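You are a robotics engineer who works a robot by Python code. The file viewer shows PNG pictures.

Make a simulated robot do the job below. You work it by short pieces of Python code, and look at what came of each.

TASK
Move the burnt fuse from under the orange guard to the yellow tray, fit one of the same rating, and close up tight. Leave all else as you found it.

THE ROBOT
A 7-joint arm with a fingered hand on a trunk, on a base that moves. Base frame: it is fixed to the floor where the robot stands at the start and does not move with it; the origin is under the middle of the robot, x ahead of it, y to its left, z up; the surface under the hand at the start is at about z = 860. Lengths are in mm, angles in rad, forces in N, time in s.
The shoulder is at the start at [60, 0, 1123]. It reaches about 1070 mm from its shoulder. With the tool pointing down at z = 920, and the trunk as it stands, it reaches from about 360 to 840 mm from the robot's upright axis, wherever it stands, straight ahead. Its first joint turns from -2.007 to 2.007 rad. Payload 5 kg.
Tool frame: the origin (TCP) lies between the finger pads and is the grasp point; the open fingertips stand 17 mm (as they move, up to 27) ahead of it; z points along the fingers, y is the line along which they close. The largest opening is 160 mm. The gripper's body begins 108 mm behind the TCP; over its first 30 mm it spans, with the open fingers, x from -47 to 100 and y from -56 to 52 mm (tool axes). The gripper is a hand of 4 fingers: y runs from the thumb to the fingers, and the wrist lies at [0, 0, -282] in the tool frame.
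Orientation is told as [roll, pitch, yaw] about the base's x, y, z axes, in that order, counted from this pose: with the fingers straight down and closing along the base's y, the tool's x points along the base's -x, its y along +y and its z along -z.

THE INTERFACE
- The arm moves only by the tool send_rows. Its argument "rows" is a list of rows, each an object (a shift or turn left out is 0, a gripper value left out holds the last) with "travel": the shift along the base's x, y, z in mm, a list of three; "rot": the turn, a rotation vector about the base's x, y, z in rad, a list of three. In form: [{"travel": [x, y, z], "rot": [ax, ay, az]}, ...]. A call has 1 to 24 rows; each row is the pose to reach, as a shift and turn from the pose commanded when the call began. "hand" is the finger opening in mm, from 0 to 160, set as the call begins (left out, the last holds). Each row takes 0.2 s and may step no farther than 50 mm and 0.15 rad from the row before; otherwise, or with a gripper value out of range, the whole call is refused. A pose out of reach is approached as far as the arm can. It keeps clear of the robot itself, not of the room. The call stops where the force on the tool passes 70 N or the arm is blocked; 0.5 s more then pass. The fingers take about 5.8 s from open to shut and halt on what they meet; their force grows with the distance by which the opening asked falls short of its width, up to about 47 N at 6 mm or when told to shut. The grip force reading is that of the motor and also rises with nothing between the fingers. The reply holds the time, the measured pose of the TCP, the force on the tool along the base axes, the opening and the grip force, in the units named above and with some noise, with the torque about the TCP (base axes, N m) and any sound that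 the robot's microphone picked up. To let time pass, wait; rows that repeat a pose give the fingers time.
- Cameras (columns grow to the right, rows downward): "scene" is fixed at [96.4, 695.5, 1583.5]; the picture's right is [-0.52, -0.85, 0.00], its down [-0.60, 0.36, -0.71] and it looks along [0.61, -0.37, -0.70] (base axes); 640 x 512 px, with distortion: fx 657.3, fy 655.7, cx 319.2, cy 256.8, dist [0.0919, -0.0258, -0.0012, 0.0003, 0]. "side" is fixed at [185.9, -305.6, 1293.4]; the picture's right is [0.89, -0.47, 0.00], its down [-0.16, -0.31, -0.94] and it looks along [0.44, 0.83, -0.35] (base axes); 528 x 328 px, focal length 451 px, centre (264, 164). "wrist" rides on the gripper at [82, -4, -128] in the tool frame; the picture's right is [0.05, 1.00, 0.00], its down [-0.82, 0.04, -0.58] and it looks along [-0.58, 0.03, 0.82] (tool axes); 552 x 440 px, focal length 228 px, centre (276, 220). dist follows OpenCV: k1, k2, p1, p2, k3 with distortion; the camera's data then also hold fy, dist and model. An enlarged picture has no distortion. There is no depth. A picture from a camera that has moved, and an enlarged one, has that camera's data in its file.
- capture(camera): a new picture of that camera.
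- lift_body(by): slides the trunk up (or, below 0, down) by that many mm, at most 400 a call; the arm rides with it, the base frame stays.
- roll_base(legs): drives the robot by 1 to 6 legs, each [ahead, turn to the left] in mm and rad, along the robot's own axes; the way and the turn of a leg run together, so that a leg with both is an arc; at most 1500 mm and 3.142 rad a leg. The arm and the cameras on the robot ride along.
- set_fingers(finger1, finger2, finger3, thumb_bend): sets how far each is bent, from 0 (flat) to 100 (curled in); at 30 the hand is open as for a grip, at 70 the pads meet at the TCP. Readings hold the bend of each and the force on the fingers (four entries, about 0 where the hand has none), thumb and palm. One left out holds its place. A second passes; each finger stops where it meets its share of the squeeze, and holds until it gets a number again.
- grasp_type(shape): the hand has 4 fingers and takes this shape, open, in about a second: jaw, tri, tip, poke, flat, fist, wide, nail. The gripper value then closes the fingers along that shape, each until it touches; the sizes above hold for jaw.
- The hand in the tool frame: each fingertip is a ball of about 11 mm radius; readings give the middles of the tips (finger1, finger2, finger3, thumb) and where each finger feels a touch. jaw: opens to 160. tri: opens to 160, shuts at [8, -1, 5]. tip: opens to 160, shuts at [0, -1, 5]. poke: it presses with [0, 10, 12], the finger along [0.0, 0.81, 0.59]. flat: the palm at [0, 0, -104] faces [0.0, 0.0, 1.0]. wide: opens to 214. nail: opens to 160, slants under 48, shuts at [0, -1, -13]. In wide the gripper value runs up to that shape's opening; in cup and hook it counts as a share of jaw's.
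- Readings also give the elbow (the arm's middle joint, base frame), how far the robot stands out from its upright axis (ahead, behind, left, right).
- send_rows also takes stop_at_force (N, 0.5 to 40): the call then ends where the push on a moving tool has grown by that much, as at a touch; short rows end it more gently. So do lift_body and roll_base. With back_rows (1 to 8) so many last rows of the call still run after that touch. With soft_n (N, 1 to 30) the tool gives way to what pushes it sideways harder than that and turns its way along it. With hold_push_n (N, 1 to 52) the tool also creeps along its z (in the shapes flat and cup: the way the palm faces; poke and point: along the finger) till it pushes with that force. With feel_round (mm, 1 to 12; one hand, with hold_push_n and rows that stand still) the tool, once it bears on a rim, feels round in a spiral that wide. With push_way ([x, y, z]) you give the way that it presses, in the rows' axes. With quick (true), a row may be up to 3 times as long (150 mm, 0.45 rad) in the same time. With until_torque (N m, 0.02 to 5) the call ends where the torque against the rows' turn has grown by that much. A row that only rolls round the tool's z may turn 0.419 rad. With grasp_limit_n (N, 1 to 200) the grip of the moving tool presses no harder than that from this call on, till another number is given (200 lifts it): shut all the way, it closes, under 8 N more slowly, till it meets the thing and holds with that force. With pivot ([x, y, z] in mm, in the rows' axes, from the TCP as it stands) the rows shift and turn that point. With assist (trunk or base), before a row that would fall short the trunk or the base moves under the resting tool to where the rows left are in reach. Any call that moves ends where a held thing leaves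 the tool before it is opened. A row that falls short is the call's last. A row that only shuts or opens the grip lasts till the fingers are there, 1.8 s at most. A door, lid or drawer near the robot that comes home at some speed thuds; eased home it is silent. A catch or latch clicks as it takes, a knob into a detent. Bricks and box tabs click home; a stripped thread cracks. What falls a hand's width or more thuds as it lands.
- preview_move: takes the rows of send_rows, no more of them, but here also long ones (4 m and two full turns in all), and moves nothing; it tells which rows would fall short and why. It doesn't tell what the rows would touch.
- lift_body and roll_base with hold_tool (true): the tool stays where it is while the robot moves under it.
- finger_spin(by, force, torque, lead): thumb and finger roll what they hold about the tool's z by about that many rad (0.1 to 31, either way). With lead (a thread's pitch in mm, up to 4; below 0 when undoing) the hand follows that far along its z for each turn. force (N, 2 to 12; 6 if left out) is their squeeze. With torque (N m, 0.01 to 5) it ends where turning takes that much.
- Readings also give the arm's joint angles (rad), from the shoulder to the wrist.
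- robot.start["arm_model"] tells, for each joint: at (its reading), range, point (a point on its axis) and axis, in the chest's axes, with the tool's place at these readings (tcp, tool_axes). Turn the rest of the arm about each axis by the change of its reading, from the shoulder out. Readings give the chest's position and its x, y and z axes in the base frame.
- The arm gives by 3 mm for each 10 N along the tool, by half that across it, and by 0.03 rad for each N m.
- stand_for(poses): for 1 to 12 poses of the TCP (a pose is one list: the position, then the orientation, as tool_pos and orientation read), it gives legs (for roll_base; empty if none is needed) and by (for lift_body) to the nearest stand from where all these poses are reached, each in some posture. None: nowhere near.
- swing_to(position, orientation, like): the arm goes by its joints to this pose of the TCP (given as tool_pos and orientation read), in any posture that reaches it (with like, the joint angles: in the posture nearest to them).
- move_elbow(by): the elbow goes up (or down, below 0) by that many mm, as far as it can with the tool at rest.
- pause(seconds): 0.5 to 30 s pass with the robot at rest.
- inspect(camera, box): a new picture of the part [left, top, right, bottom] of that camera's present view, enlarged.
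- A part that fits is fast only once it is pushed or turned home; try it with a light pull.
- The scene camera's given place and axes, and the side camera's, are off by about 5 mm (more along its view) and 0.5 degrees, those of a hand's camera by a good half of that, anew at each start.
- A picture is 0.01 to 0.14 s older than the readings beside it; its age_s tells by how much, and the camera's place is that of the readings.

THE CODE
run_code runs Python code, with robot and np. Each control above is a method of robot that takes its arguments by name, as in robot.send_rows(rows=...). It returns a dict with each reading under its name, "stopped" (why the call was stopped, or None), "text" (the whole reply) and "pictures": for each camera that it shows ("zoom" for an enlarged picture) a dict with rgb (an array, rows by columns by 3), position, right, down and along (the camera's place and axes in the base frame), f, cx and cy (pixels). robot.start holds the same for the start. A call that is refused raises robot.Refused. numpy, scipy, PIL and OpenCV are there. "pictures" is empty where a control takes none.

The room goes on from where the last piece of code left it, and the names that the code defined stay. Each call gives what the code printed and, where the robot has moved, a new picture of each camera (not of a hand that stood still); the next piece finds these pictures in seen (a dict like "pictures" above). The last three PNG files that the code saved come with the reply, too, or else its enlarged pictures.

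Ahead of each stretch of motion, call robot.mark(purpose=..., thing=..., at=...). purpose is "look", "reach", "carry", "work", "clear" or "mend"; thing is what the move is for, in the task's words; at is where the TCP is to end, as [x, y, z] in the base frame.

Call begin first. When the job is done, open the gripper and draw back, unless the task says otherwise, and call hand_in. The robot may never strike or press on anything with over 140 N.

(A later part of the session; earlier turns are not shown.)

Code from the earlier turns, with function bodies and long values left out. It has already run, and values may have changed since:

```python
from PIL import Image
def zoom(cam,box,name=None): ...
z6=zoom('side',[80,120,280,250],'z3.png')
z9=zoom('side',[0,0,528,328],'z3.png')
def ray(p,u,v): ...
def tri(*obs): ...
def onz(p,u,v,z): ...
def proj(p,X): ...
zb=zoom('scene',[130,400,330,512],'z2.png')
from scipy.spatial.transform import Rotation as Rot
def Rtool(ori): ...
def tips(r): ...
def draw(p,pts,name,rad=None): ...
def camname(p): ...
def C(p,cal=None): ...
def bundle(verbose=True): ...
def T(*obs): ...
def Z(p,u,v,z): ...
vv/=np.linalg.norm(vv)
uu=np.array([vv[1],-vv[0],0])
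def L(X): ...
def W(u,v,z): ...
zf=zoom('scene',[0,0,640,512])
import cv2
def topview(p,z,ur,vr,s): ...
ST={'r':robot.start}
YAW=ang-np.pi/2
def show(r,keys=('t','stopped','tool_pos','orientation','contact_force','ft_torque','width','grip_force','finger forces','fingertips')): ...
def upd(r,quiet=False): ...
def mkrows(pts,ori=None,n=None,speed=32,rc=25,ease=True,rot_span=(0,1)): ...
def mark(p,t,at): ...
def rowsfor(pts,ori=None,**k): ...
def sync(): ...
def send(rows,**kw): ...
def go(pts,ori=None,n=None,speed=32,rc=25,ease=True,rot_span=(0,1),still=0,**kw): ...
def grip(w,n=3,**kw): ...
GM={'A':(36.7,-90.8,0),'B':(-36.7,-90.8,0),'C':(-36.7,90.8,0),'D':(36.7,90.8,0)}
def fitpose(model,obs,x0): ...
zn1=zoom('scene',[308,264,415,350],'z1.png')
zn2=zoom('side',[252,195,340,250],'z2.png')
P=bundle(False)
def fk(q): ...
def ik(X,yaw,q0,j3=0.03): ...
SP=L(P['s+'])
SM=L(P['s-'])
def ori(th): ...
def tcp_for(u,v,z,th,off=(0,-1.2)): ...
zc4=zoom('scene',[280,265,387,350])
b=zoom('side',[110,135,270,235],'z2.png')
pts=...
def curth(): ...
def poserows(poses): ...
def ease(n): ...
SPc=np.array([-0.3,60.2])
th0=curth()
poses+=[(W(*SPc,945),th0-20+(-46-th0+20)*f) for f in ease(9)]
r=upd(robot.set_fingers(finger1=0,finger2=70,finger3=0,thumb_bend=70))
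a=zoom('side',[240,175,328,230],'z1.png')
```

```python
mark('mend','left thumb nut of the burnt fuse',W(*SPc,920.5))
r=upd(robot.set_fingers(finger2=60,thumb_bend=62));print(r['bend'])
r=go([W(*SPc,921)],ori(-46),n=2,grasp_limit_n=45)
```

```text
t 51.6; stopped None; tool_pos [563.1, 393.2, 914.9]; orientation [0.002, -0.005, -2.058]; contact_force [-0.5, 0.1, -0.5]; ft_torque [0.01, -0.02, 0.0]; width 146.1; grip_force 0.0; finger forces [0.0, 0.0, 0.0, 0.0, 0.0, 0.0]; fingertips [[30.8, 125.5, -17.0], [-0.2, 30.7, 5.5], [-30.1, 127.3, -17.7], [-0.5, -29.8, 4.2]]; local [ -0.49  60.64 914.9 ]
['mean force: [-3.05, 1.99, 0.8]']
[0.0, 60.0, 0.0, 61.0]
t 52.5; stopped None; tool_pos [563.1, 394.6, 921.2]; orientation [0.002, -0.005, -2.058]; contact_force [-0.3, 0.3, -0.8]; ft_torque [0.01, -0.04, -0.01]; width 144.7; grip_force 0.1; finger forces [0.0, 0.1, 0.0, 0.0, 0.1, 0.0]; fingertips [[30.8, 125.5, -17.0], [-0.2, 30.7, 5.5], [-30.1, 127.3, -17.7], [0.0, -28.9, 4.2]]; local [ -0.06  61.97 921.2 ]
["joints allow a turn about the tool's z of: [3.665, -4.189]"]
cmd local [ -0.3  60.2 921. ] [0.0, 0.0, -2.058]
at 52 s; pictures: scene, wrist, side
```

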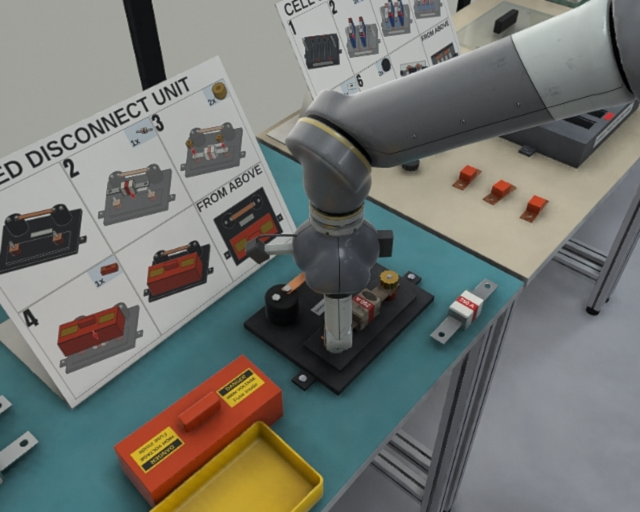

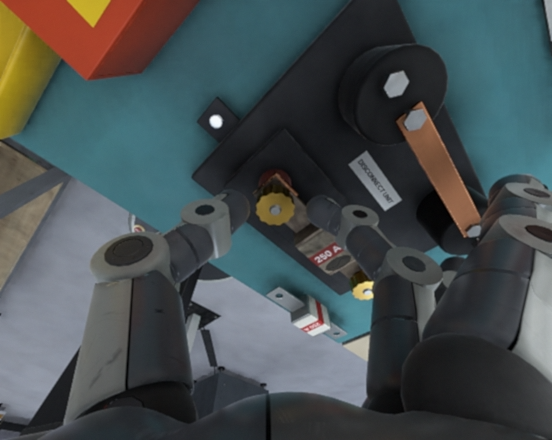

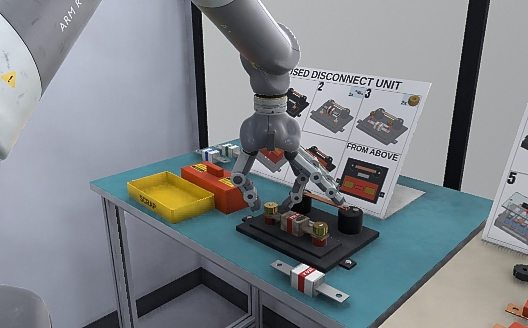

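```python
r=go([W(-0.2,59.8,916.8)],ori(-46),n=2)
mark('work','left thumb nut of the burnt fuse',W(*SPc,930))
r=upd(robot.set_fingers(finger2=70,thumb_bend=65.7));print(r['bend'])
a=zoom('side',[240,175,328,230],'z1.png');c0=zoom('wrist',[220,170,330,258],'z2.png')
```

```text
t 53.1; stopped None; tool_pos [564.6, 391.2, 918.2]; orientation [0.002, -0.005, -2.058]; contact_force [-1.3, -0.2, -0.2]; ft_torque [0.0, -0.01, -0.01]; width 144.7; grip_force 0.1; finger forces [0.1, 0.1, 0.0, 0.0, 0.0, 0.0]; fingertips [[30.8, 125.5, -17.0], [-0.2, 30.7, 5.5], [-30.1, 127.3, -17.7], [0.0, -28.9, 4.2]]; local [  0.31  58.27 918.2 ]
["joints allow a turn about the tool's z of: [3.665, -4.189]"]
cmd local [ -0.2  59.8 916.8] [0.0, 0.0, -2.058]
t 54.4; stopped None; tool_pos [564.9, 392.4, 918.6]; orientation [0.006, -0.002, -2.053]; contact_force [0.0, 1.2, 1.0]; ft_torque [-0.07, -0.21, 0.14]; width 139.6; grip_force 11.7; finger forces [0.0, 12.3, 0.0, 0.0, 10.7, 0.0]; fingertips [[30.8, 125.5, -17.0], [0.3, 19.4, 10.5], [-30.1, 127.3, -17.7], [-0.4, -22.6, 4.3]]; local [  0.97  59.32 918.6 ]
['mean force: [1.15, 0.53, 0.55]', 'touch: [-, [-4.5, 17.6, 18.3], -, [-0.8, -13.6, 5.1]]']
[0.0, 64.0, 0.0, 65.0]
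at 54 s; pictures: scene, wrist, side, z1.png, z2.png
```

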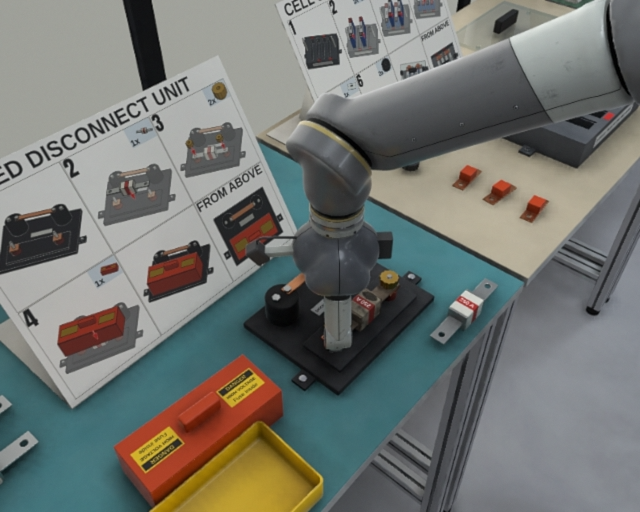

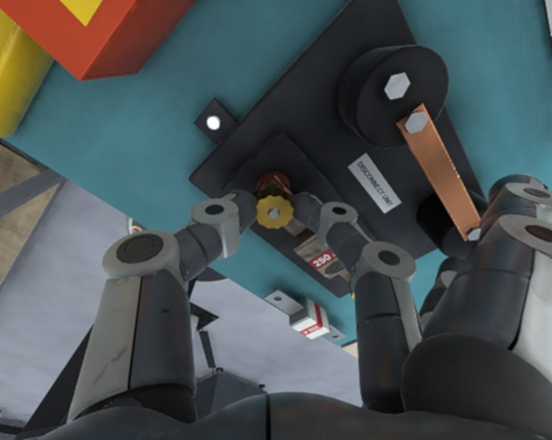

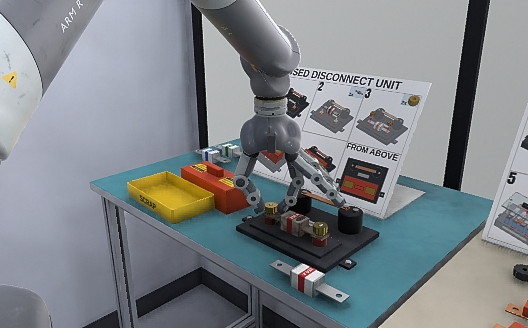

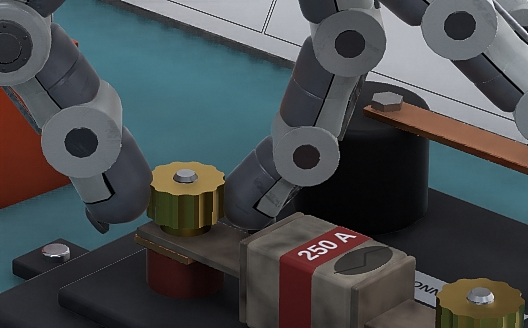

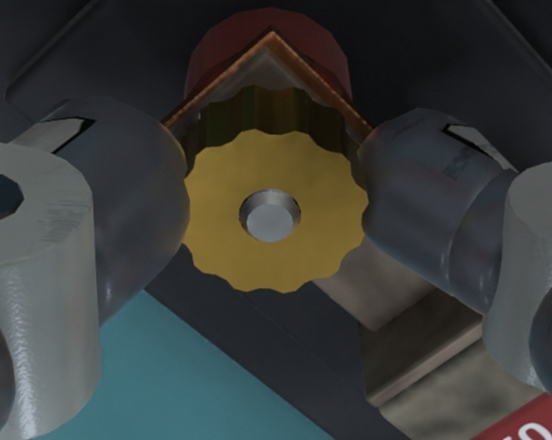

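```python
r=upd(robot.set_fingers(finger2=67));print(r['bend'])
a=zoom('side',[240,175,328,230],'z1.png');c0=zoom('wrist',[220,170,330,258],'z2.png')
```

```text
t 55.7; stopped None; tool_pos [564.9, 393.0, 917.3]; orientation [0.004, 0.0, -2.054]; contact_force [2.9, 3.4, -1.1]; ft_torque [0.08, -0.09, 0.11]; width 139.7; grip_force 6.9; finger forces [0.0, 8.6, 0.0, 0.0, 5.6, 0.0]; fingertips [[30.8, 125.5, -17.0], [-0.1, 21.2, 7.8], [-30.1, 127.3, -17.7], [-0.2, -23.9, 4.6]]; local [  1.15  59.89 917.3 ]
['mean force: [0.06, 3.19, -0.7]', 'touch: [-, [-5.0, 17.1, 17.0], -, [-1.1, -13.2, 5.0]]']
[0.0, 64.0, 0.0, 65.0]
at 56 s; pictures: scene, wrist, side, z1.png, z2.png
```

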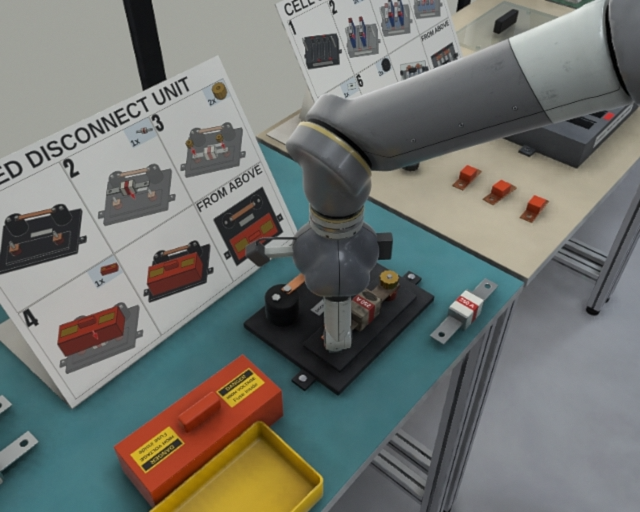

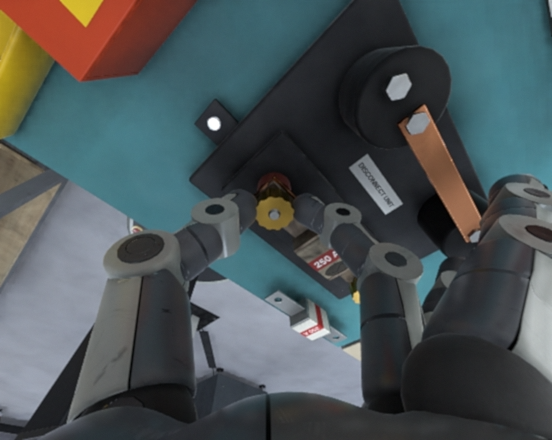

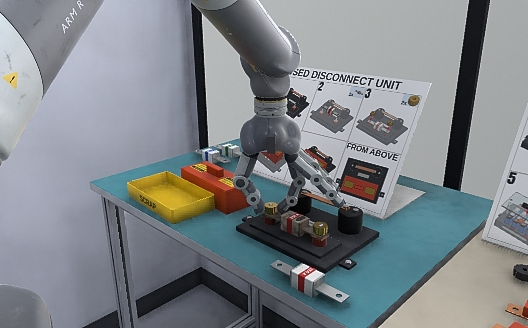

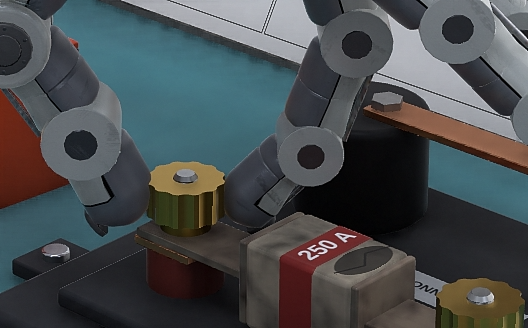

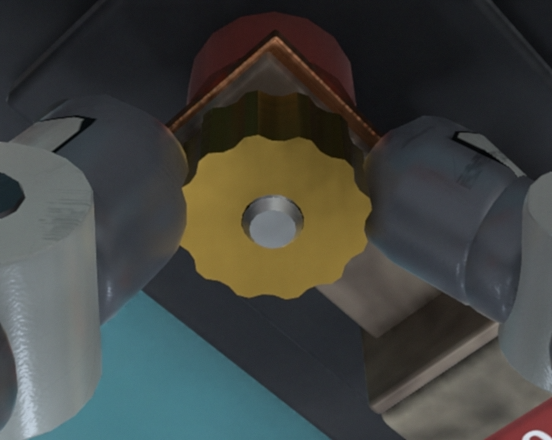

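```python
def turn(th,X=None,n=None,still=0,**kw):
    t0=curth();X0=ST['cmd'].copy();X=X0 if X is None else np.array(X)
    if n is None:
        n=2
        while np.diff(np.r_[0,ease(n)]).max()*abs(np.radians(th-t0))>0.41: n+=1
    rows=poserows([(X0+(X-X0)*f,t0+(th-t0)*f) for f in ease(n)])
    return send(rows+[rows[-1]]*still,**kw)
r=turn(34,n=8,until_torque=0.45)
a=zoom('side',[240,175,328,230],'z1.png');c1=zoom('wrist',[220,170,330,258],'z2.png');b=zoom('scene',[280,265,387,350],'z3.png')
```

```text
t 57.7; stopped None; tool_pos [562.8, 392.4, 918.5]; orientation [-0.004, -0.004, -0.657]; contact_force [-2.4, 2.2, 0.2]; ft_torque [-0.02, 0.04, -0.01]; width 137.2; grip_force 10.8; finger forces [0.1, 10.5, 0.1, 0.0, 11.1, 0.0]; fingertips [[30.8, 125.5, -17.0], [-0.4, 21.9, 6.5], [-30.1, 127.3, -17.7], [0.2, -20.3, 5.7]]; local [ -1.03  59.97 918.5 ]
['touch: [-, [1.1, 14.4, 7.1], -, [-0.8, -11.0, 5.5]]', "joints allow a turn about the tool's z of: [5.061, -2.793]"]
cmd local [ -0.2  59.8 916.8] [0.0, 0.0, -0.662]
at 58 s; pictures: scene, wrist, side, z1.png, z2.png, z3.png
```

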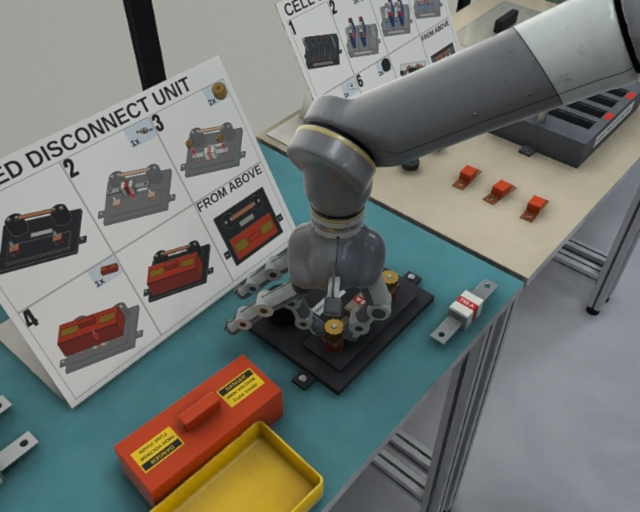

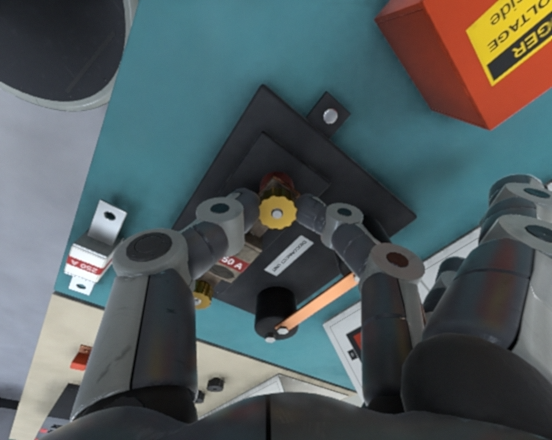

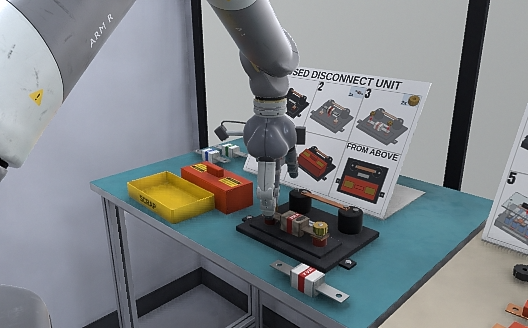

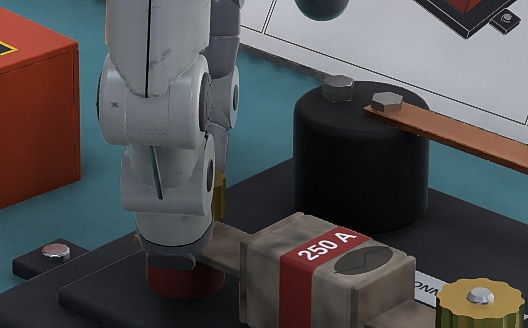

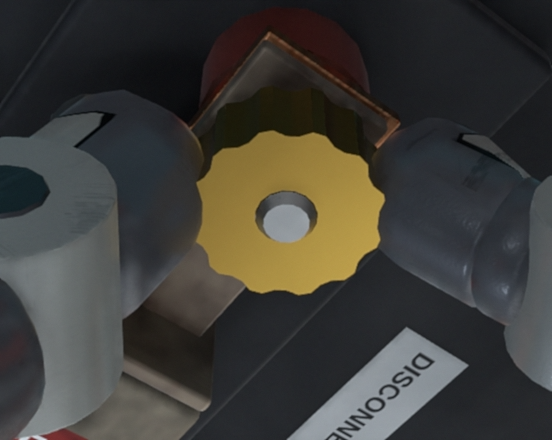

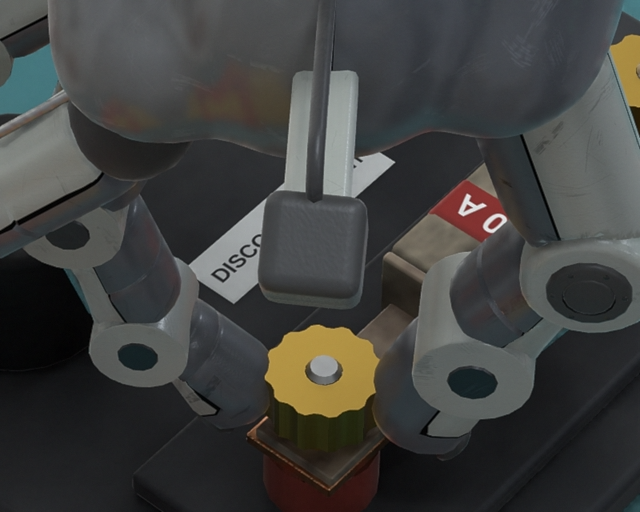

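```python
import io,contextlib
from scipy import ndimage as ndi
def quiet(f,*a,**k):
    with contextlib.redirect_stdout(io.StringIO()): return f(*a,**k)
def boxat(cam,X,w):
    base={'scene':zf,'side':z9}.get(cam) or robot.capture(camera='wrist')['pictures']['wrist']
    u,v=proj(C(base),X);H,Wd=base['rgb'].shape[:2];h=w*H/Wd
    l=min(max(u-w/2,0),Wd-w);t=min(max(v-h/2,0),H-h)
    return [int(l),int(t),int(l+w),int(t+h)]
def zat(cam,X,w,name=None): return zoom(cam,boxat(cam,X,w),name)
def nutblob(p,X):
    hsv=cv2.cvtColor(p['rgb'],cv2.COLOR_RGB2HSV)
    m=(hsv[...,0]>=17)&(hsv[...,0]<=30)&(hsv[...,1]>90)&(hsv[...,2]>105)
    m=ndi.binary_opening(m,iterations=2);lab,n=ndi.label(m)
    u0,v0=proj(C(p),X);best=None
    for i in range(1,n+1):
        k=ndi.binary_fill_holes(lab==i);ys,xs=np.nonzero(k)
        if len(xs)<600: continue
        d=np.hypot(xs.mean()-u0,ys.mean()-v0)
        if best is None or d<best[0]: best=(d,xs.mean()+.5,ys.mean()+.5,len(xs))
    return best
def nutz(p,S,z=917):
    b=nutblob(p,W(S[0],S[1],z))
    if b is None: return None
    zs=np.arange(870,960,0.05);q=C(p);e=[np.linalg.norm(proj(q,W(S[0],S[1],z))-b[1:3]) for z in zs]
    return round(zs[np.argmin(e)],2),round(min(e),1),b[3]
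print(nutz(zn1,SP),nutz(zn1,SM),nutz(zc4,SP),nutz(b,SP),nutz(zn2,SP),nutz(zn2,SM))
def brief(tag):
    r=ST['r'];ex=[l for l in r['text'].split('\n') if l.startswith(('heard','touch','stopped'))]
    print(tag,r['t'],L(r['tool_pos']),'F',r['contact_force'],'Tz',r['ft_torque'][2],'ff',r['finger forces'],r['fingertips'][1],r['fingertips'][3],ex)
def fopen(): return upd(robot.set_fingers(finger1=0,finger2=61,finger3=0,thumb_bend=61.5),True)
def fclose(f=67,t=65.5): return upd(robot.set_fingers(finger1=0,finger2=f,finger3=0,thumb_bend=t),True)
zn=nutz(b,SP)[0];tot=0
for i in range(4):
    fopen();quiet(turn,-36,W(-0.2,59.9,zn+0.2));brief('back')
    r=fclose();brief('close')
    if min(r['finger forces'][1],r['finger forces'][4])<2: break
    r=quiet(turn,36,until_torque=0.4);brief('turn');tot+=72
    p=zat('scene',P['s+'],107);m=nutz(p,SP);print(tot,m)
    if r['stopped'] or abs(m[0]-zn)>2: break
    zn=m[0]
Image.fromarray(p['rgb']).save('z1.png')
```

```text
(np.float64(916.55), np.float64(2.0), 8108) (np.float64(916.7), np.float64(1.5), 6450) (np.float64(916.6), np.float64(2.0), 8238) (np.float64(917.05), np.float64(0.8), 8032) (np.float64(916.7), np.float64(0.6), 1979) (np.float64(916.45), np.float64(0.1), 2625)
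back 59.9 [ -0.62  60.58 918.3 ] F [-0.4, 0.0, 0.9] Tz 0.0 ff [0.1, 0.0, 0.0, 0.0, 0.0, 0.0] [0.2, 29.1, 7.0] [0.4, -31.8, 3.5] []
close 61.1 [  0.59  58.81 917.7 ] F [3.0, -0.3, 0.2] Tz 0.05 ff [0.1, 13.4, 0.0, 0.0, 10.7, 0.0] [0.1, 19.1, 7.6] [-0.4, -23.7, 4.8] ['touch: [-, [-1.2, 11.1, 6.6], -, [0.0, -14.3, 4.7]]']
turn 62.3 [  0.99  60.37 917.3 ] F [2.6, 2.7, -0.2] Tz 0.01 ff [0.1, 13.4, 0.1, 0.0, 10.3, 0.0] [0.1, 19.1, 7.6] [0.3, -23.7, 3.4] ['touch: [-, [0.5, 12.0, 7.4], -, [1.1, -14.5, 4.2]]']
72 (np.float64(917.25), np.float64(0.6), 7915)
back 64.6 [ -1.63  60.07 919.6 ] F [-0.3, -0.4, 0.0] Tz -0.01 ff [0.0, 0.1, 0.0, 0.0, 0.0, 0.1] [0.6, 28.4, 6.0] [-0.3, -30.7, 4.5] []
close 65.8 [  0.27  59.44 917.7 ] F [1.9, -1.4, 0.5] Tz 0.01 ff [0.0, 13.7, 0.0, 0.1, 11.3, 0.1] [0.7, 19.4, 7.1] [-0.1, -23.4, 5.4] ['touch: [-, [1.2, 11.2, 7.6], -, [1.0, -14.0, 5.3]]']
turn 67.2 [  1.82  59.99 918.2 ] F [2.4, 0.7, 0.4] Tz -0.05 ff [0.0, 14.8, 0.0, 0.0, 12.2, 0.0] [0.7, 19.4, 7.1] [-0.1, -23.4, 5.4] ['touch: [-, [0.1, 12.3, 7.0], -, [1.8, -14.2, 5.0]]']
144 (np.float64(917.55), np.float64(1.2), 7953)
back 69.7 [ -0.08  59.66 918.2 ] F [0.0, 0.1, 0.1] Tz 0.01 ff [0.0, 0.0, 0.1, 0.1, 0.0, 0.0] [0.1, 29.5, 7.2] [-0.5, -31.3, 3.4] []
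close 70.8 [  0.02  59.   919.3 ] F [2.0, -1.5, 2.6] Tz -0.02 ff [0.0, 12.5, 0.0, 0.0, 9.8, 0.1] [-0.2, 18.7, 7.2] [-0.2, -24.0, 4.7] ['touch: [-, [0.2, 10.0, 8.0], -, [-1.6, -13.8, 4.8]]']
turn 72.1 [  1.3   61.32 919.  ] F [3.0, 2.1, 1.9] Tz -0.03 ff [0.0, 13.6, 0.0, 0.1, 10.1, 0.0] [-0.2, 18.7, 7.2] [-0.2, -24.0, 4.7] ['touch: [-, [0.9, 11.7, 8.2], -, [-1.0, -13.3, 5.0]]']
216 (np.float64(917.75), np.float64(1.0), 7853)
back 74.6 [ -0.71  59.98 919.1 ] F [0.5, 0.2, -0.2] Tz -0.01 ff [0.0, 0.0, 0.1, 0.1, 0.0, 0.0] [0.2, 29.2, 6.3] [-0.3, -31.2, 3.6] []
close 75.8 [  0.63  58.28 919.4 ] F [2.3, -0.4, 1.1] Tz 0.03 ff [0.0, 12.4, 0.1, 0.1, 10.1, 0.1] [-0.6, 18.8, 8.3] [0.6, -23.8, 5.4] ['touch: [-, [-0.5, 11.7, 7.3], -, [0.5, -14.4, 5.0]]']
turn 77.1 [  0.14  60.64 918.5 ] F [4.9, 2.4, 1.3] Tz 0.0 ff [0.0, 14.7, 0.0, 0.0, 10.5, 0.0] [-0.6, 18.8, 8.3] [-0.2, -23.5, 5.0] ['touch: [-, [-0.9, 11.4, 8.3], -, [0.9, -13.1, 5.0]]']
288 (np.float64(918.0), np.float64(0.9), 7908)
at 77 s; pictures: scene, wrist, side, z1.png
```

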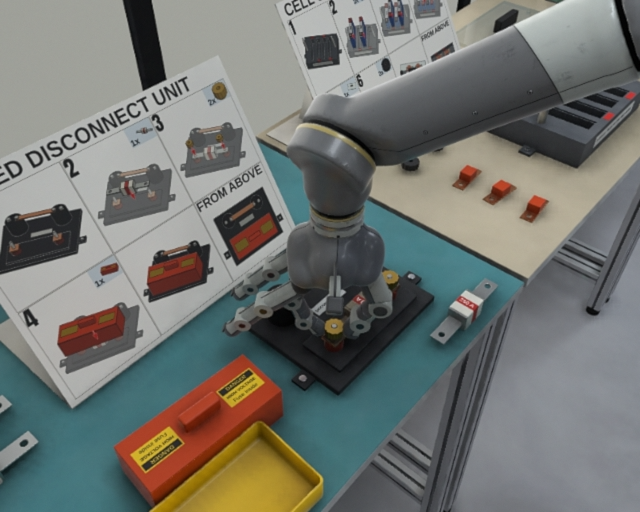

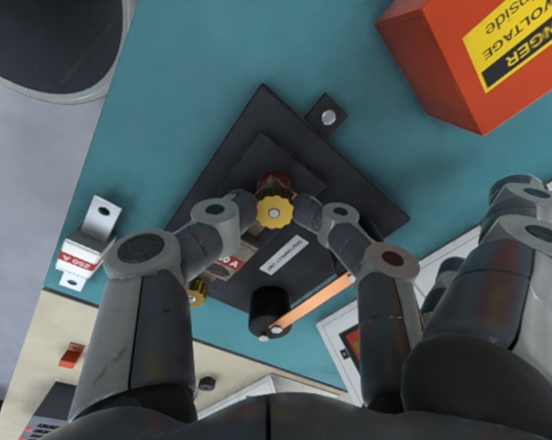

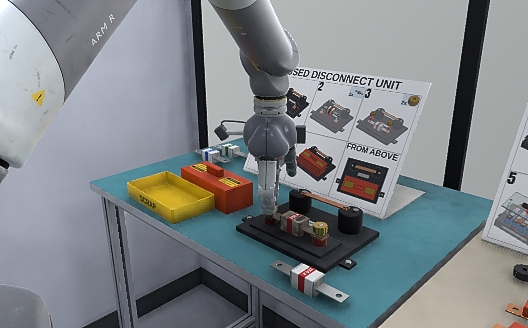

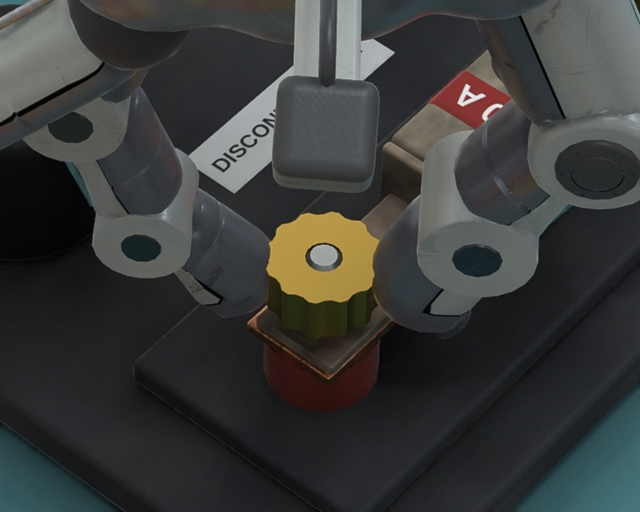

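```python
def half(z): return float(np.interp(z,[917.5,919,921],[36,40,48]))
def fopen(): return upd(robot.set_fingers(finger1=0,finger2=61.5,finger3=0,thumb_bend=62.3),True)
def fclose(f=66.2,t=66.0): return upd(robot.set_fingers(finger1=0,finger2=f,finger3=0,thumb_bend=t),True)
for i in range(10):
    h=half(zn)
    fopen();quiet(turn,-h,W(-0.4,60.1,zn-0.3))
    r=fclose();brief('close')
    if min(r['finger forces'][1],r['finger forces'][4])<2: break
    dz=2*h/360*1.25
    r=quiet(turn,h,W(-0.4,60.1,zn+dz+0.9),until_torque=0.4);brief('turn');tot+=2*h
    p=zat('scene',P['s+'],107);m=nutz(p,SP);print(tot,m,round(m[0]-zn-dz,2))
    bad=r['stopped'] or abs(m[0]-zn-dz)>0.35
    zn=m[0]
    if bad: break
Image.fromarray(p['rgb']).save('z1.png');c1=zoom('wrist',[220,170,330,258],'z2.png')
```

```text
close 80.6 [ -1.24  58.99 919.7 ] F [-1.3, 0.3, 0.7] Tz -0.03 ff [0.1, 13.2, 0.0, 0.1, 14.9, 0.0] [-0.5, 20.6, 7.3] [0.4, -22.3, 4.5] ['touch: [-, [1.5, 13.6, 7.3], -, [-0.2, -12.3, 4.9]]']
turn 81.9 [ -1.49  58.55 919.5 ] F [-1.3, -0.9, -0.2] Tz 0.0 ff [0.0, 3.9, 0.1, 0.1, 4.5, 0.0] [-0.9, 21.7, 7.5] [-0.1, -22.7, 4.3] ['touch: [-, [1.4, 14.3, 7.9], -, [-0.2, -12.3, 4.6]]']
362.6666666666667 (np.float64(918.25), np.float64(1.3), 8040) -0.01
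close 85.7 [ -1.31  60.07 919.1 ] F [-2.5, 1.3, 0.2] Tz 0.03 ff [0.1, 11.5, 0.0, 0.1, 13.8, 0.0] [0.1, 21.7, 7.3] [-0.1, -21.0, 5.0] ['touch: [-, [-0.9, 14.3, 7.2], -, [1.1, -12.4, 5.2]]']
turn 86.8 [ -0.42  58.93 919.2 ] F [-1.1, -2.4, -2.4] Tz -0.01 ff [0.0, 11.1, 0.0, 0.0, 12.5, 0.0] [0.1, 21.7, 7.3] [0.2, -20.5, 4.0] ['touch: [-, [0.0, 13.8, 6.2], -, [0.5, -12.2, 4.7]]']
438.6666666666667 (np.float64(918.5), np.float64(0.7), 7844) -0.01
close 90.3 [ -0.72  61.24 918.9 ] F [-1.7, -0.3, 0.6] Tz -0.04 ff [0.1, 11.8, 0.0, 0.0, 13.6, 0.0] [0.4, 20.9, 7.0] [-0.3, -22.0, 4.8] ['touch: [-, [1.4, 14.4, 6.4], -, [-1.1, -12.3, 5.3]]']
turn 91.5 [ -0.55  58.55 919.2 ] F [0.5, -0.4, -2.6] Tz -0.03 ff [0.0, 9.4, 0.0, 0.1, 9.9, 0.0] [0.0, 21.0, 5.8] [-0.3, -22.7, 3.2] ['touch: [-, [0.5, 12.9, 6.3], -, [-0.7, -12.4, 4.1]]']
516.0 (np.float64(918.75), np.float64(1.1), 7987) -0.02
close 95.2 [  0.42  60.24 920.5 ] F [0.0, 0.6, 1.4] Tz -0.01 ff [0.1, 13.4, 0.1, 0.1, 13.5, 0.0] [0.1, 21.2, 8.5] [-0.2, -22.2, 4.5] ['touch: [-, [-1.4, 14.5, 8.2], -, [0.1, -11.0, 5.0]]']
turn 96.3 [ -1.02  59.34 920.6 ] F [0.1, -1.8, -2.0] Tz -0.03 ff [0.1, 12.1, 0.0, 0.0, 13.1, 0.1] [0.1, 21.2, 8.5] [-0.2, -22.2, 4.5] ['touch: [-, [-1.3, 13.9, 7.9], -, [0.7, -12.3, 5.0]]']
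594.6666666666666 (np.float64(919.05), np.float64(0.6), 7856) 0.03
close 99.7 [ -1.22  60.04 921.4 ] F [-0.2, 0.8, 1.0] Tz -0.06 ff [0.1, 12.0, 0.0, 0.0, 12.5, 0.1] [0.8, 21.5, 8.4] [0.7, -21.9, 4.6] ['touch: [-, [0.4, 14.1, 7.7], -, [-0.9, -12.2, 4.7]]']
turn 100.9 [ -1.    59.75 921.8 ] F [-0.2, -0.8, 0.4] Tz 0.0 ff [0.0, 12.0, 0.0, 0.1, 12.7, 0.0] [0.8, 21.5, 8.4] [-0.2, -20.9, 5.2] ['touch: [-, [1.7, 13.6, 8.1], -, [-0.5, -12.1, 4.9]]']
675.0666666666663 (np.float64(919.3), np.float64(0.7), 7850) -0.03
close 104.3 [ -1.79  60.22 919.7 ] F [-2.2, 0.1, 1.0] Tz -0.04 ff [0.0, 13.2, 0.0, 0.0, 14.2, 0.1] [-0.9, 21.0, 6.5] [-0.7, -21.3, 5.7] ['touch: [-, [0.7, 12.7, 7.1], -, [0.2, -11.8, 4.7]]']
turn 105.6 [ -0.78  60.42 920.1 ] F [1.2, -1.7, -1.0] Tz 0.01 ff [0.0, 13.1, 0.0, 0.0, 13.9, 0.0] [-0.9, 21.0, 6.5] [0.3, -22.2, 4.6] ['touch: [-, [1.3, 13.8, 6.8], -, [-0.1, -12.8, 4.2]]']
757.4666666666659 (np.float64(919.6), np.float64(0.7), 7934) 0.01
close 109.4 [ -0.77  59.47 920.2 ] F [-1.2, 0.4, 1.7] Tz 0.05 ff [0.0, 12.7, 0.1, 0.1, 14.1, 0.0] [-0.3, 21.0, 8.1] [-0.2, -21.1, 5.4] ['touch: [-, [-0.7, 14.1, 7.4], -, [1.4, -12.5, 5.4]]']
turn 111.3 [ -1.05  58.3  921.3 ] F [1.4, -1.6, -2.3] Tz 0.0 ff [0.0, 12.0, 0.0, 0.1, 13.3, 0.1] [-0.3, 20.9, 6.7] [0.2, -21.7, 4.1] ['touch: [-, [-1.6, 12.8, 7.6], -, [1.6, -11.6, 4.0]]']
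842.2666666666661 (np.float64(919.85), np.float64(0.4), 7853) -0.04
close 115.7 [ -2.33  60.82 920.2 ] F [-1.9, 1.1, 0.8] Tz -0.01 ff [0.0, 10.8, 0.0, 0.0, 13.4, 0.0] [-0.3, 22.5, 7.7] [-0.4, -20.6, 4.9] ['touch: [-, [-0.2, 15.0, 6.6], -, [-0.5, -10.7, 5.5]]']
turn 117.0 [ -0.87  59.82 921.4 ] F [-0.1, -0.1, -3.4] Tz 0.01 ff [0.1, 10.7, 0.0, 0.1, 11.2, 0.0] [-0.1, 21.0, 7.1] [0.9, -20.6, 4.0] ['touch: [-, [0.1, 13.9, 6.8], -, [-0.2, -10.4, 4.1]]']
929.0666666666663 (np.float64(920.15), np.float64(0.4), 7830) -0.0
close 120.6 [ -1.58  61.52 920.6 ] F [-1.6, 1.1, -0.3] Tz 0.01 ff [0.0, 12.1, 0.0, 0.0, 13.4, 0.1] [-0.2, 20.8, 6.8] [-0.1, -20.4, 5.0] ['touch: [-, [-0.4, 12.9, 7.1], -, [0.3, -11.4, 5.4]]']
turn 122.0 [  0.3   59.86 921.5 ] F [0.6, -0.2, -1.5] Tz -0.02 ff [0.0, 4.2, 0.0, 0.1, 4.3, 0.0] [0.5, 22.6, 7.3] [-0.2, -22.1, 3.7] ['touch: [-, [-0.2, 13.2, 6.6], -, [-0.6, -12.1, 3.8]]']
1018.2666666666661 (np.float64(920.45), np.float64(0.9), 8033) -0.01
close 125.8 [ -1.94  59.43 921.8 ] F [-0.4, -0.1, 0.5] Tz -0.03 ff [0.0, 11.5, 0.1, 0.0, 12.6, 0.1] [0.2, 21.7, 7.4] [-0.3, -21.7, 5.1] ['touch: [-, [0.4, 12.9, 6.5], -, [-0.2, -11.0, 4.5]]']
turn 127.1 [  0.11  59.29 922.4 ] F [1.4, -1.5, -0.5] Tz 0.0 ff [0.1, 11.4, 0.0, 0.0, 12.2, 0.1] [0.2, 21.7, 7.4] [-0.2, -21.2, 5.0] ['touch: [-, [0.1, 14.0, 7.6], -, [0.2, -10.5, 4.8]]']
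1109.8666666666663 (np.float64(920.75), np.float64(0.9), 7842) -0.02
at 127 s; pictures: scene, wrist, side, z1.png, z2.png
```

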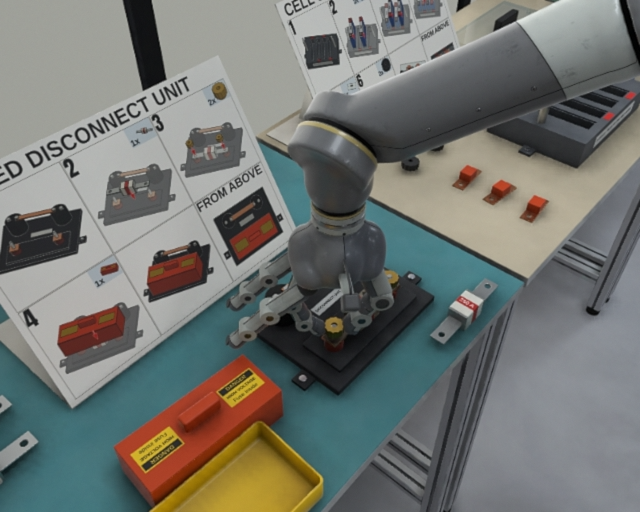

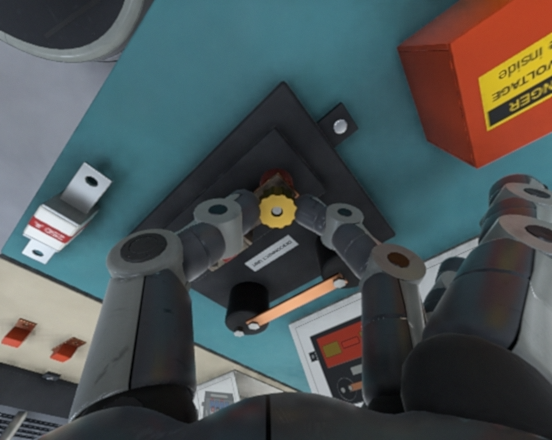

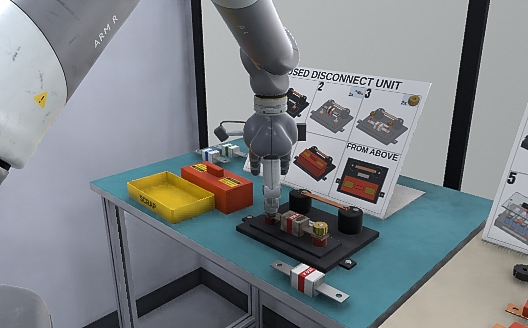

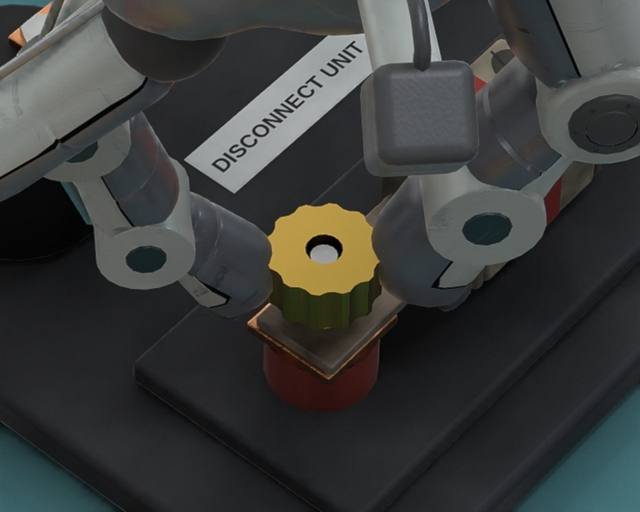

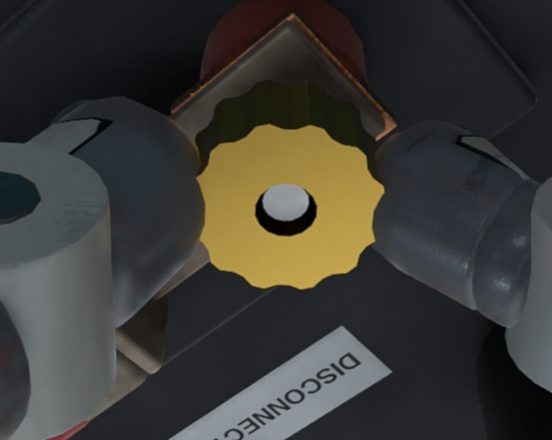

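```python
def ease2(n):
    w=np.ones(n);w[0]=w[-1]=0.4
    if n>5: w[1]=w[-2]=0.8
    return np.cumsum(w)/w.sum()
def turn(th,X=None,n=None,still=0,hop=0,ramp=50,**kw):
    t0=curth();X0=ST['cmd'].copy();X=X0 if X is None else np.array(X)
    if n is None:
        n=2
        while np.diff(np.r_[0,ease2(n)]).max()*abs(np.radians(th-t0))>0.41: n+=1
    poses=[]
    for f in ease2(n):
        Y=X0+(X-X0)*f;d=min(f,1-f)*abs(th-t0);Y[2]+=hop*np.sin(min(1,d/ramp)*np.pi/2)
        poses.append((Y,t0+(th-t0)*f))
    rows=poserows(poses)
    return send(rows+[rows[-1]]*still,**kw)
def curth(): return (np.degrees(ST['cori'][2]-YAW)+180)%360-180
fopen()
r=turn(-150,W(-0.2,60.1,zn+0.3),hop=934-zn,ramp=35,until_torque=0.3);print(r['joint angles'])
if not r['stopped']:
    r=fclose();brief('close')
```

```text
Traceback (most recent call last):
  File "code35", line 19, in <module>
    r=turn(-150,W(-0.2,60.1,zn+0.3),hop=934-zn,ramp=35,until_torque=0.3);print(r['joint angles'])
  File "code35", line 16, in turn
    return send(rows+[rows[-1]]*still,**kw)
  File "code14", line 11, in send
    r=upd(robot.send_rows(rows=rows,**kw))
          ~~~~~~~~~~~~~~~^^^^^^^^^^^^^^^^
Refused: row 1 steps farther than a row can; nothing moved
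at 128 s; pictures: scene, wrist, side
```

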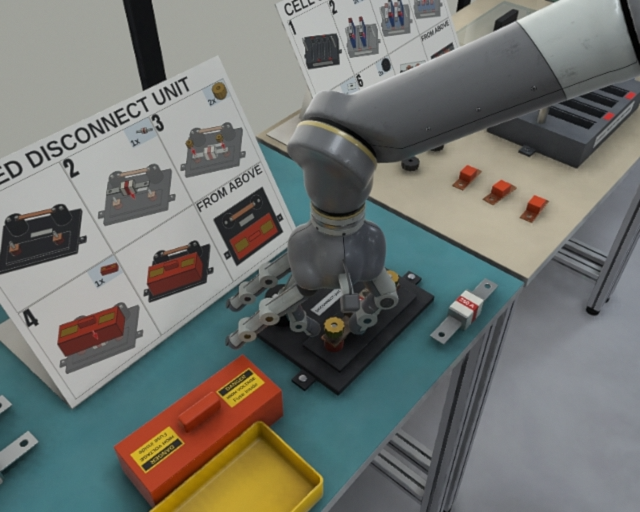

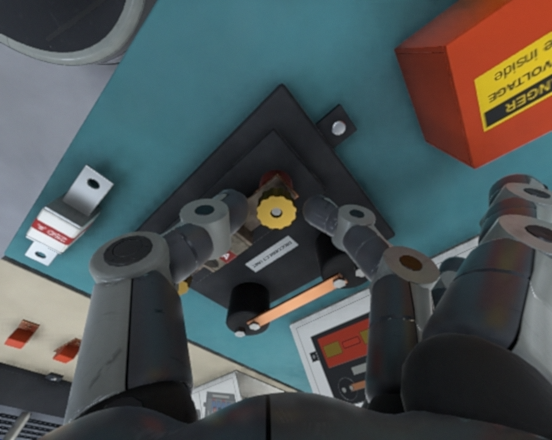

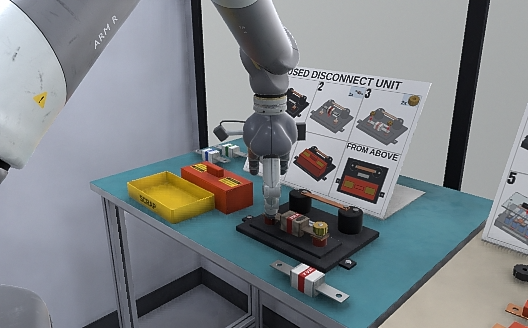

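```python
def swingback(th,X,ztop,**kw):
    t0=curth();X0=ST['cmd'].copy();X=np.array(X);s=np.sign(th-t0)
    if ztop<=min(X0[2],X[2])+0.5: return turn(th,X,**kw)
    H=X.copy();H[2]=ztop
    a=t0+s*14;b=th-s*13;n=int(np.ceil(abs(np.radians(b-a))/0.41))
    poses=[(X0+(H-X0)*0.55,t0+s*6),(H,a)]+[(H,a+(b-a)*(k+1)/n) for k in range(n)]+[(H+(X-H)*0.65,th-s*5),(X,th)]
    return send(poserows(poses),**kw)
r=swingback(-150,W(-0.2,60.1,zn+0.3),930,until_torque=0.3);print(r['joint angles'])
if not r['stopped']:
    r=fclose();brief('close')
```

```text
t 131.1; stopped None; tool_pos [562.3, 392.1, 922.0]; orientation [0.0, -0.005, 2.409]; contact_force [-0.8, 0.6, -0.7]; ft_torque [-0.02, -0.01, 0.0]; width 144.3; grip_force 0.1; finger forces [0.0, 0.1, 0.0, 0.1, 0.0, 0.0]; fingertips [[30.8, 125.5, -17.0], [-0.1, 27.9, 6.8], [-30.1, 127.3, -17.7], [-0.4, -28.7, 4.0]]; local [ -1.6   59.84 922.  ]
["joints allow a turn about the tool's z of: [1.92, -5.934]"]
cmd local [ -0.2   60.1  921.05] [0.0, 0.0, 2.41]
[-0.99, 0.787, -0.511, 1.421, 0.08, 1.227, 2.36]
close 132.3 [  0.86  60.93 922.6 ] F [3.0, 2.8, -0.5] Tz 0.01 ff [0.0, 12.6, 0.0, 0.1, 16.1, 0.0] [0.0, 20.8, 7.2] [0.1, -21.7, 4.3] ['touch: [-, [-0.2, 14.1, 6.6], -, [1.0, -12.1, 3.7]]']
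at 132 s; pictures: scene, wrist, side
```

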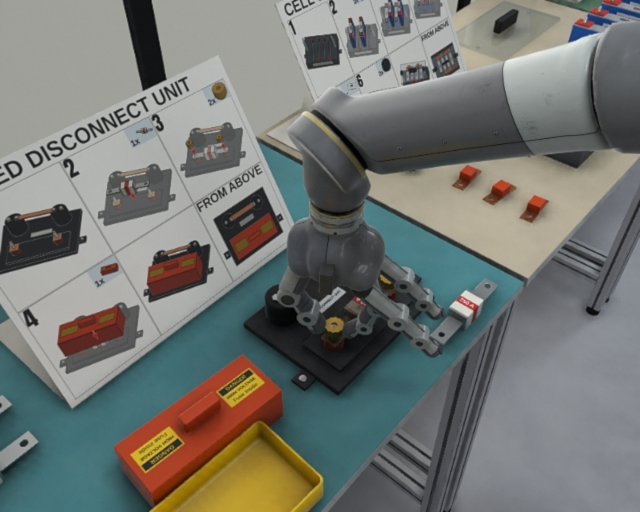

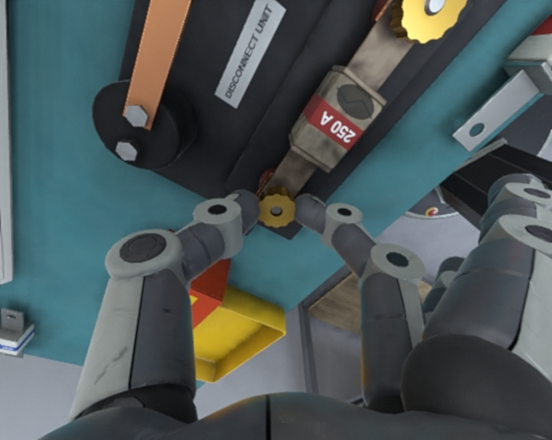

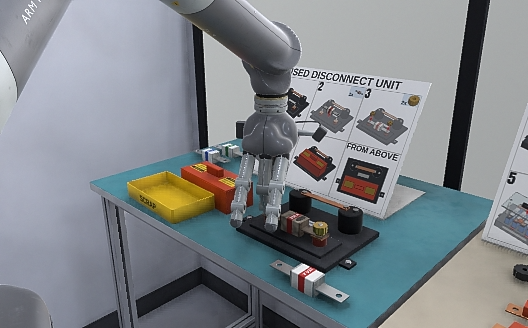

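```python
r=turn(145,W(-0.4,60.1,zn+1.03+1.3),until_torque=0.3);print(r['joint angles'])
p=zat('side',P['s+'],88,'z1.png');print(zn,nutz(p,SP,zn));c1=zoom('wrist',[220,170,330,258],'z2.png')
```

```text
t 135.8; stopped None; tool_pos [562.1, 392.0, 924.3]; orientation [-0.001, 0.0, 1.275]; contact_force [-1.6, 0.2, -1.2]; ft_torque [0.02, 0.0, 0.01]; width 138.9; grip_force 4.6; finger forces [0.0, 5.6, 0.1, 0.0, 3.9, 0.0]; fingertips [[30.8, 125.5, -17.0], [0.7, 20.4, 5.0], [-30.1, 127.3, -17.7], [0.4, -24.2, -1.0]]; local [ -1.82  59.81 924.3 ]
['touch: [-, [0.0, 11.4, 3.4], -, [0.2, -13.4, -0.5]]', "joints allow a turn about the tool's z of: [6.283, -0.873]"]
cmd local [ -0.4   60.1  923.08] [0.0, 0.0, 1.276]
[-0.293, 0.799, 0.578, 1.424, -0.812, 1.241, -2.227]
920.75 (np.float64(924.45), np.float64(0.2), 2062)
at 136 s; pictures: scene, wrist, side, z1.png, z2.png
```

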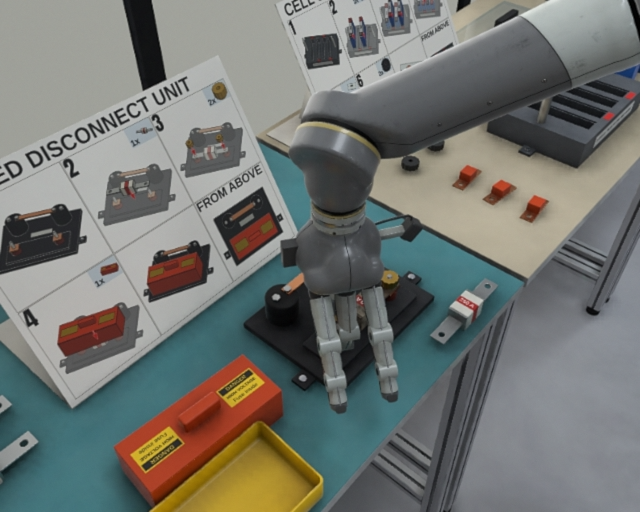

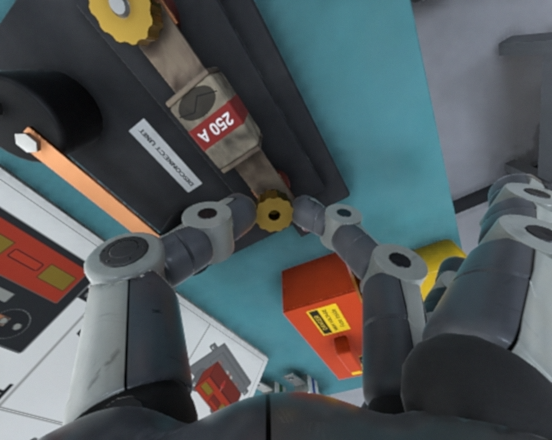

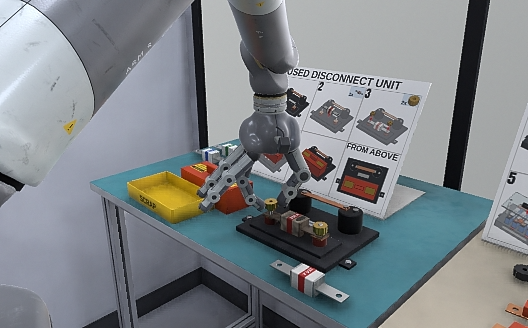

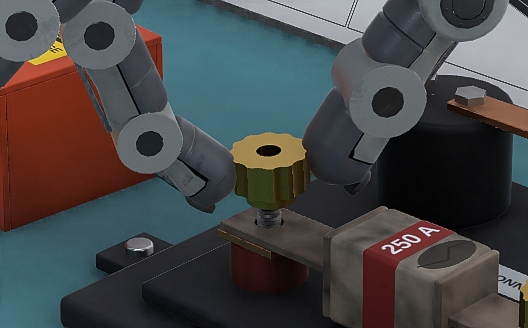

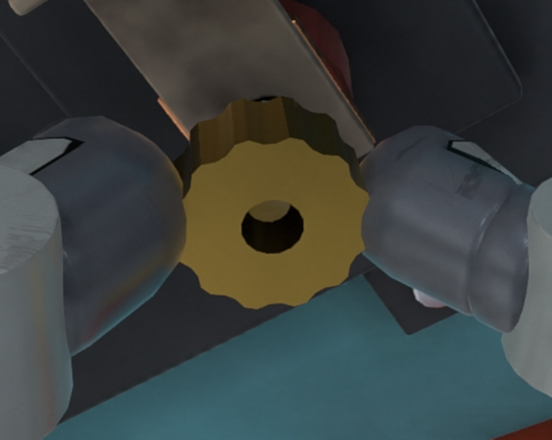

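```python
fopen();brief('open')
p=zat('side',P['s+'],88,'z1.png');m=nutz(p,SP,zn);print(m)
```

```text
open 136.9 [ -0.26  58.78 924.1 ] F [-0.7, 0.2, -0.1] Tz 0.02 ff [0.1, 0.1, 0.0, 0.0, 0.0, 0.1] [-0.5, 28.6, 6.7] [-0.3, -29.9, 4.9] []
(np.float64(921.55), np.float64(0.2), 1903)
at 137 s; pictures: scene, wrist, side, z1.png
```

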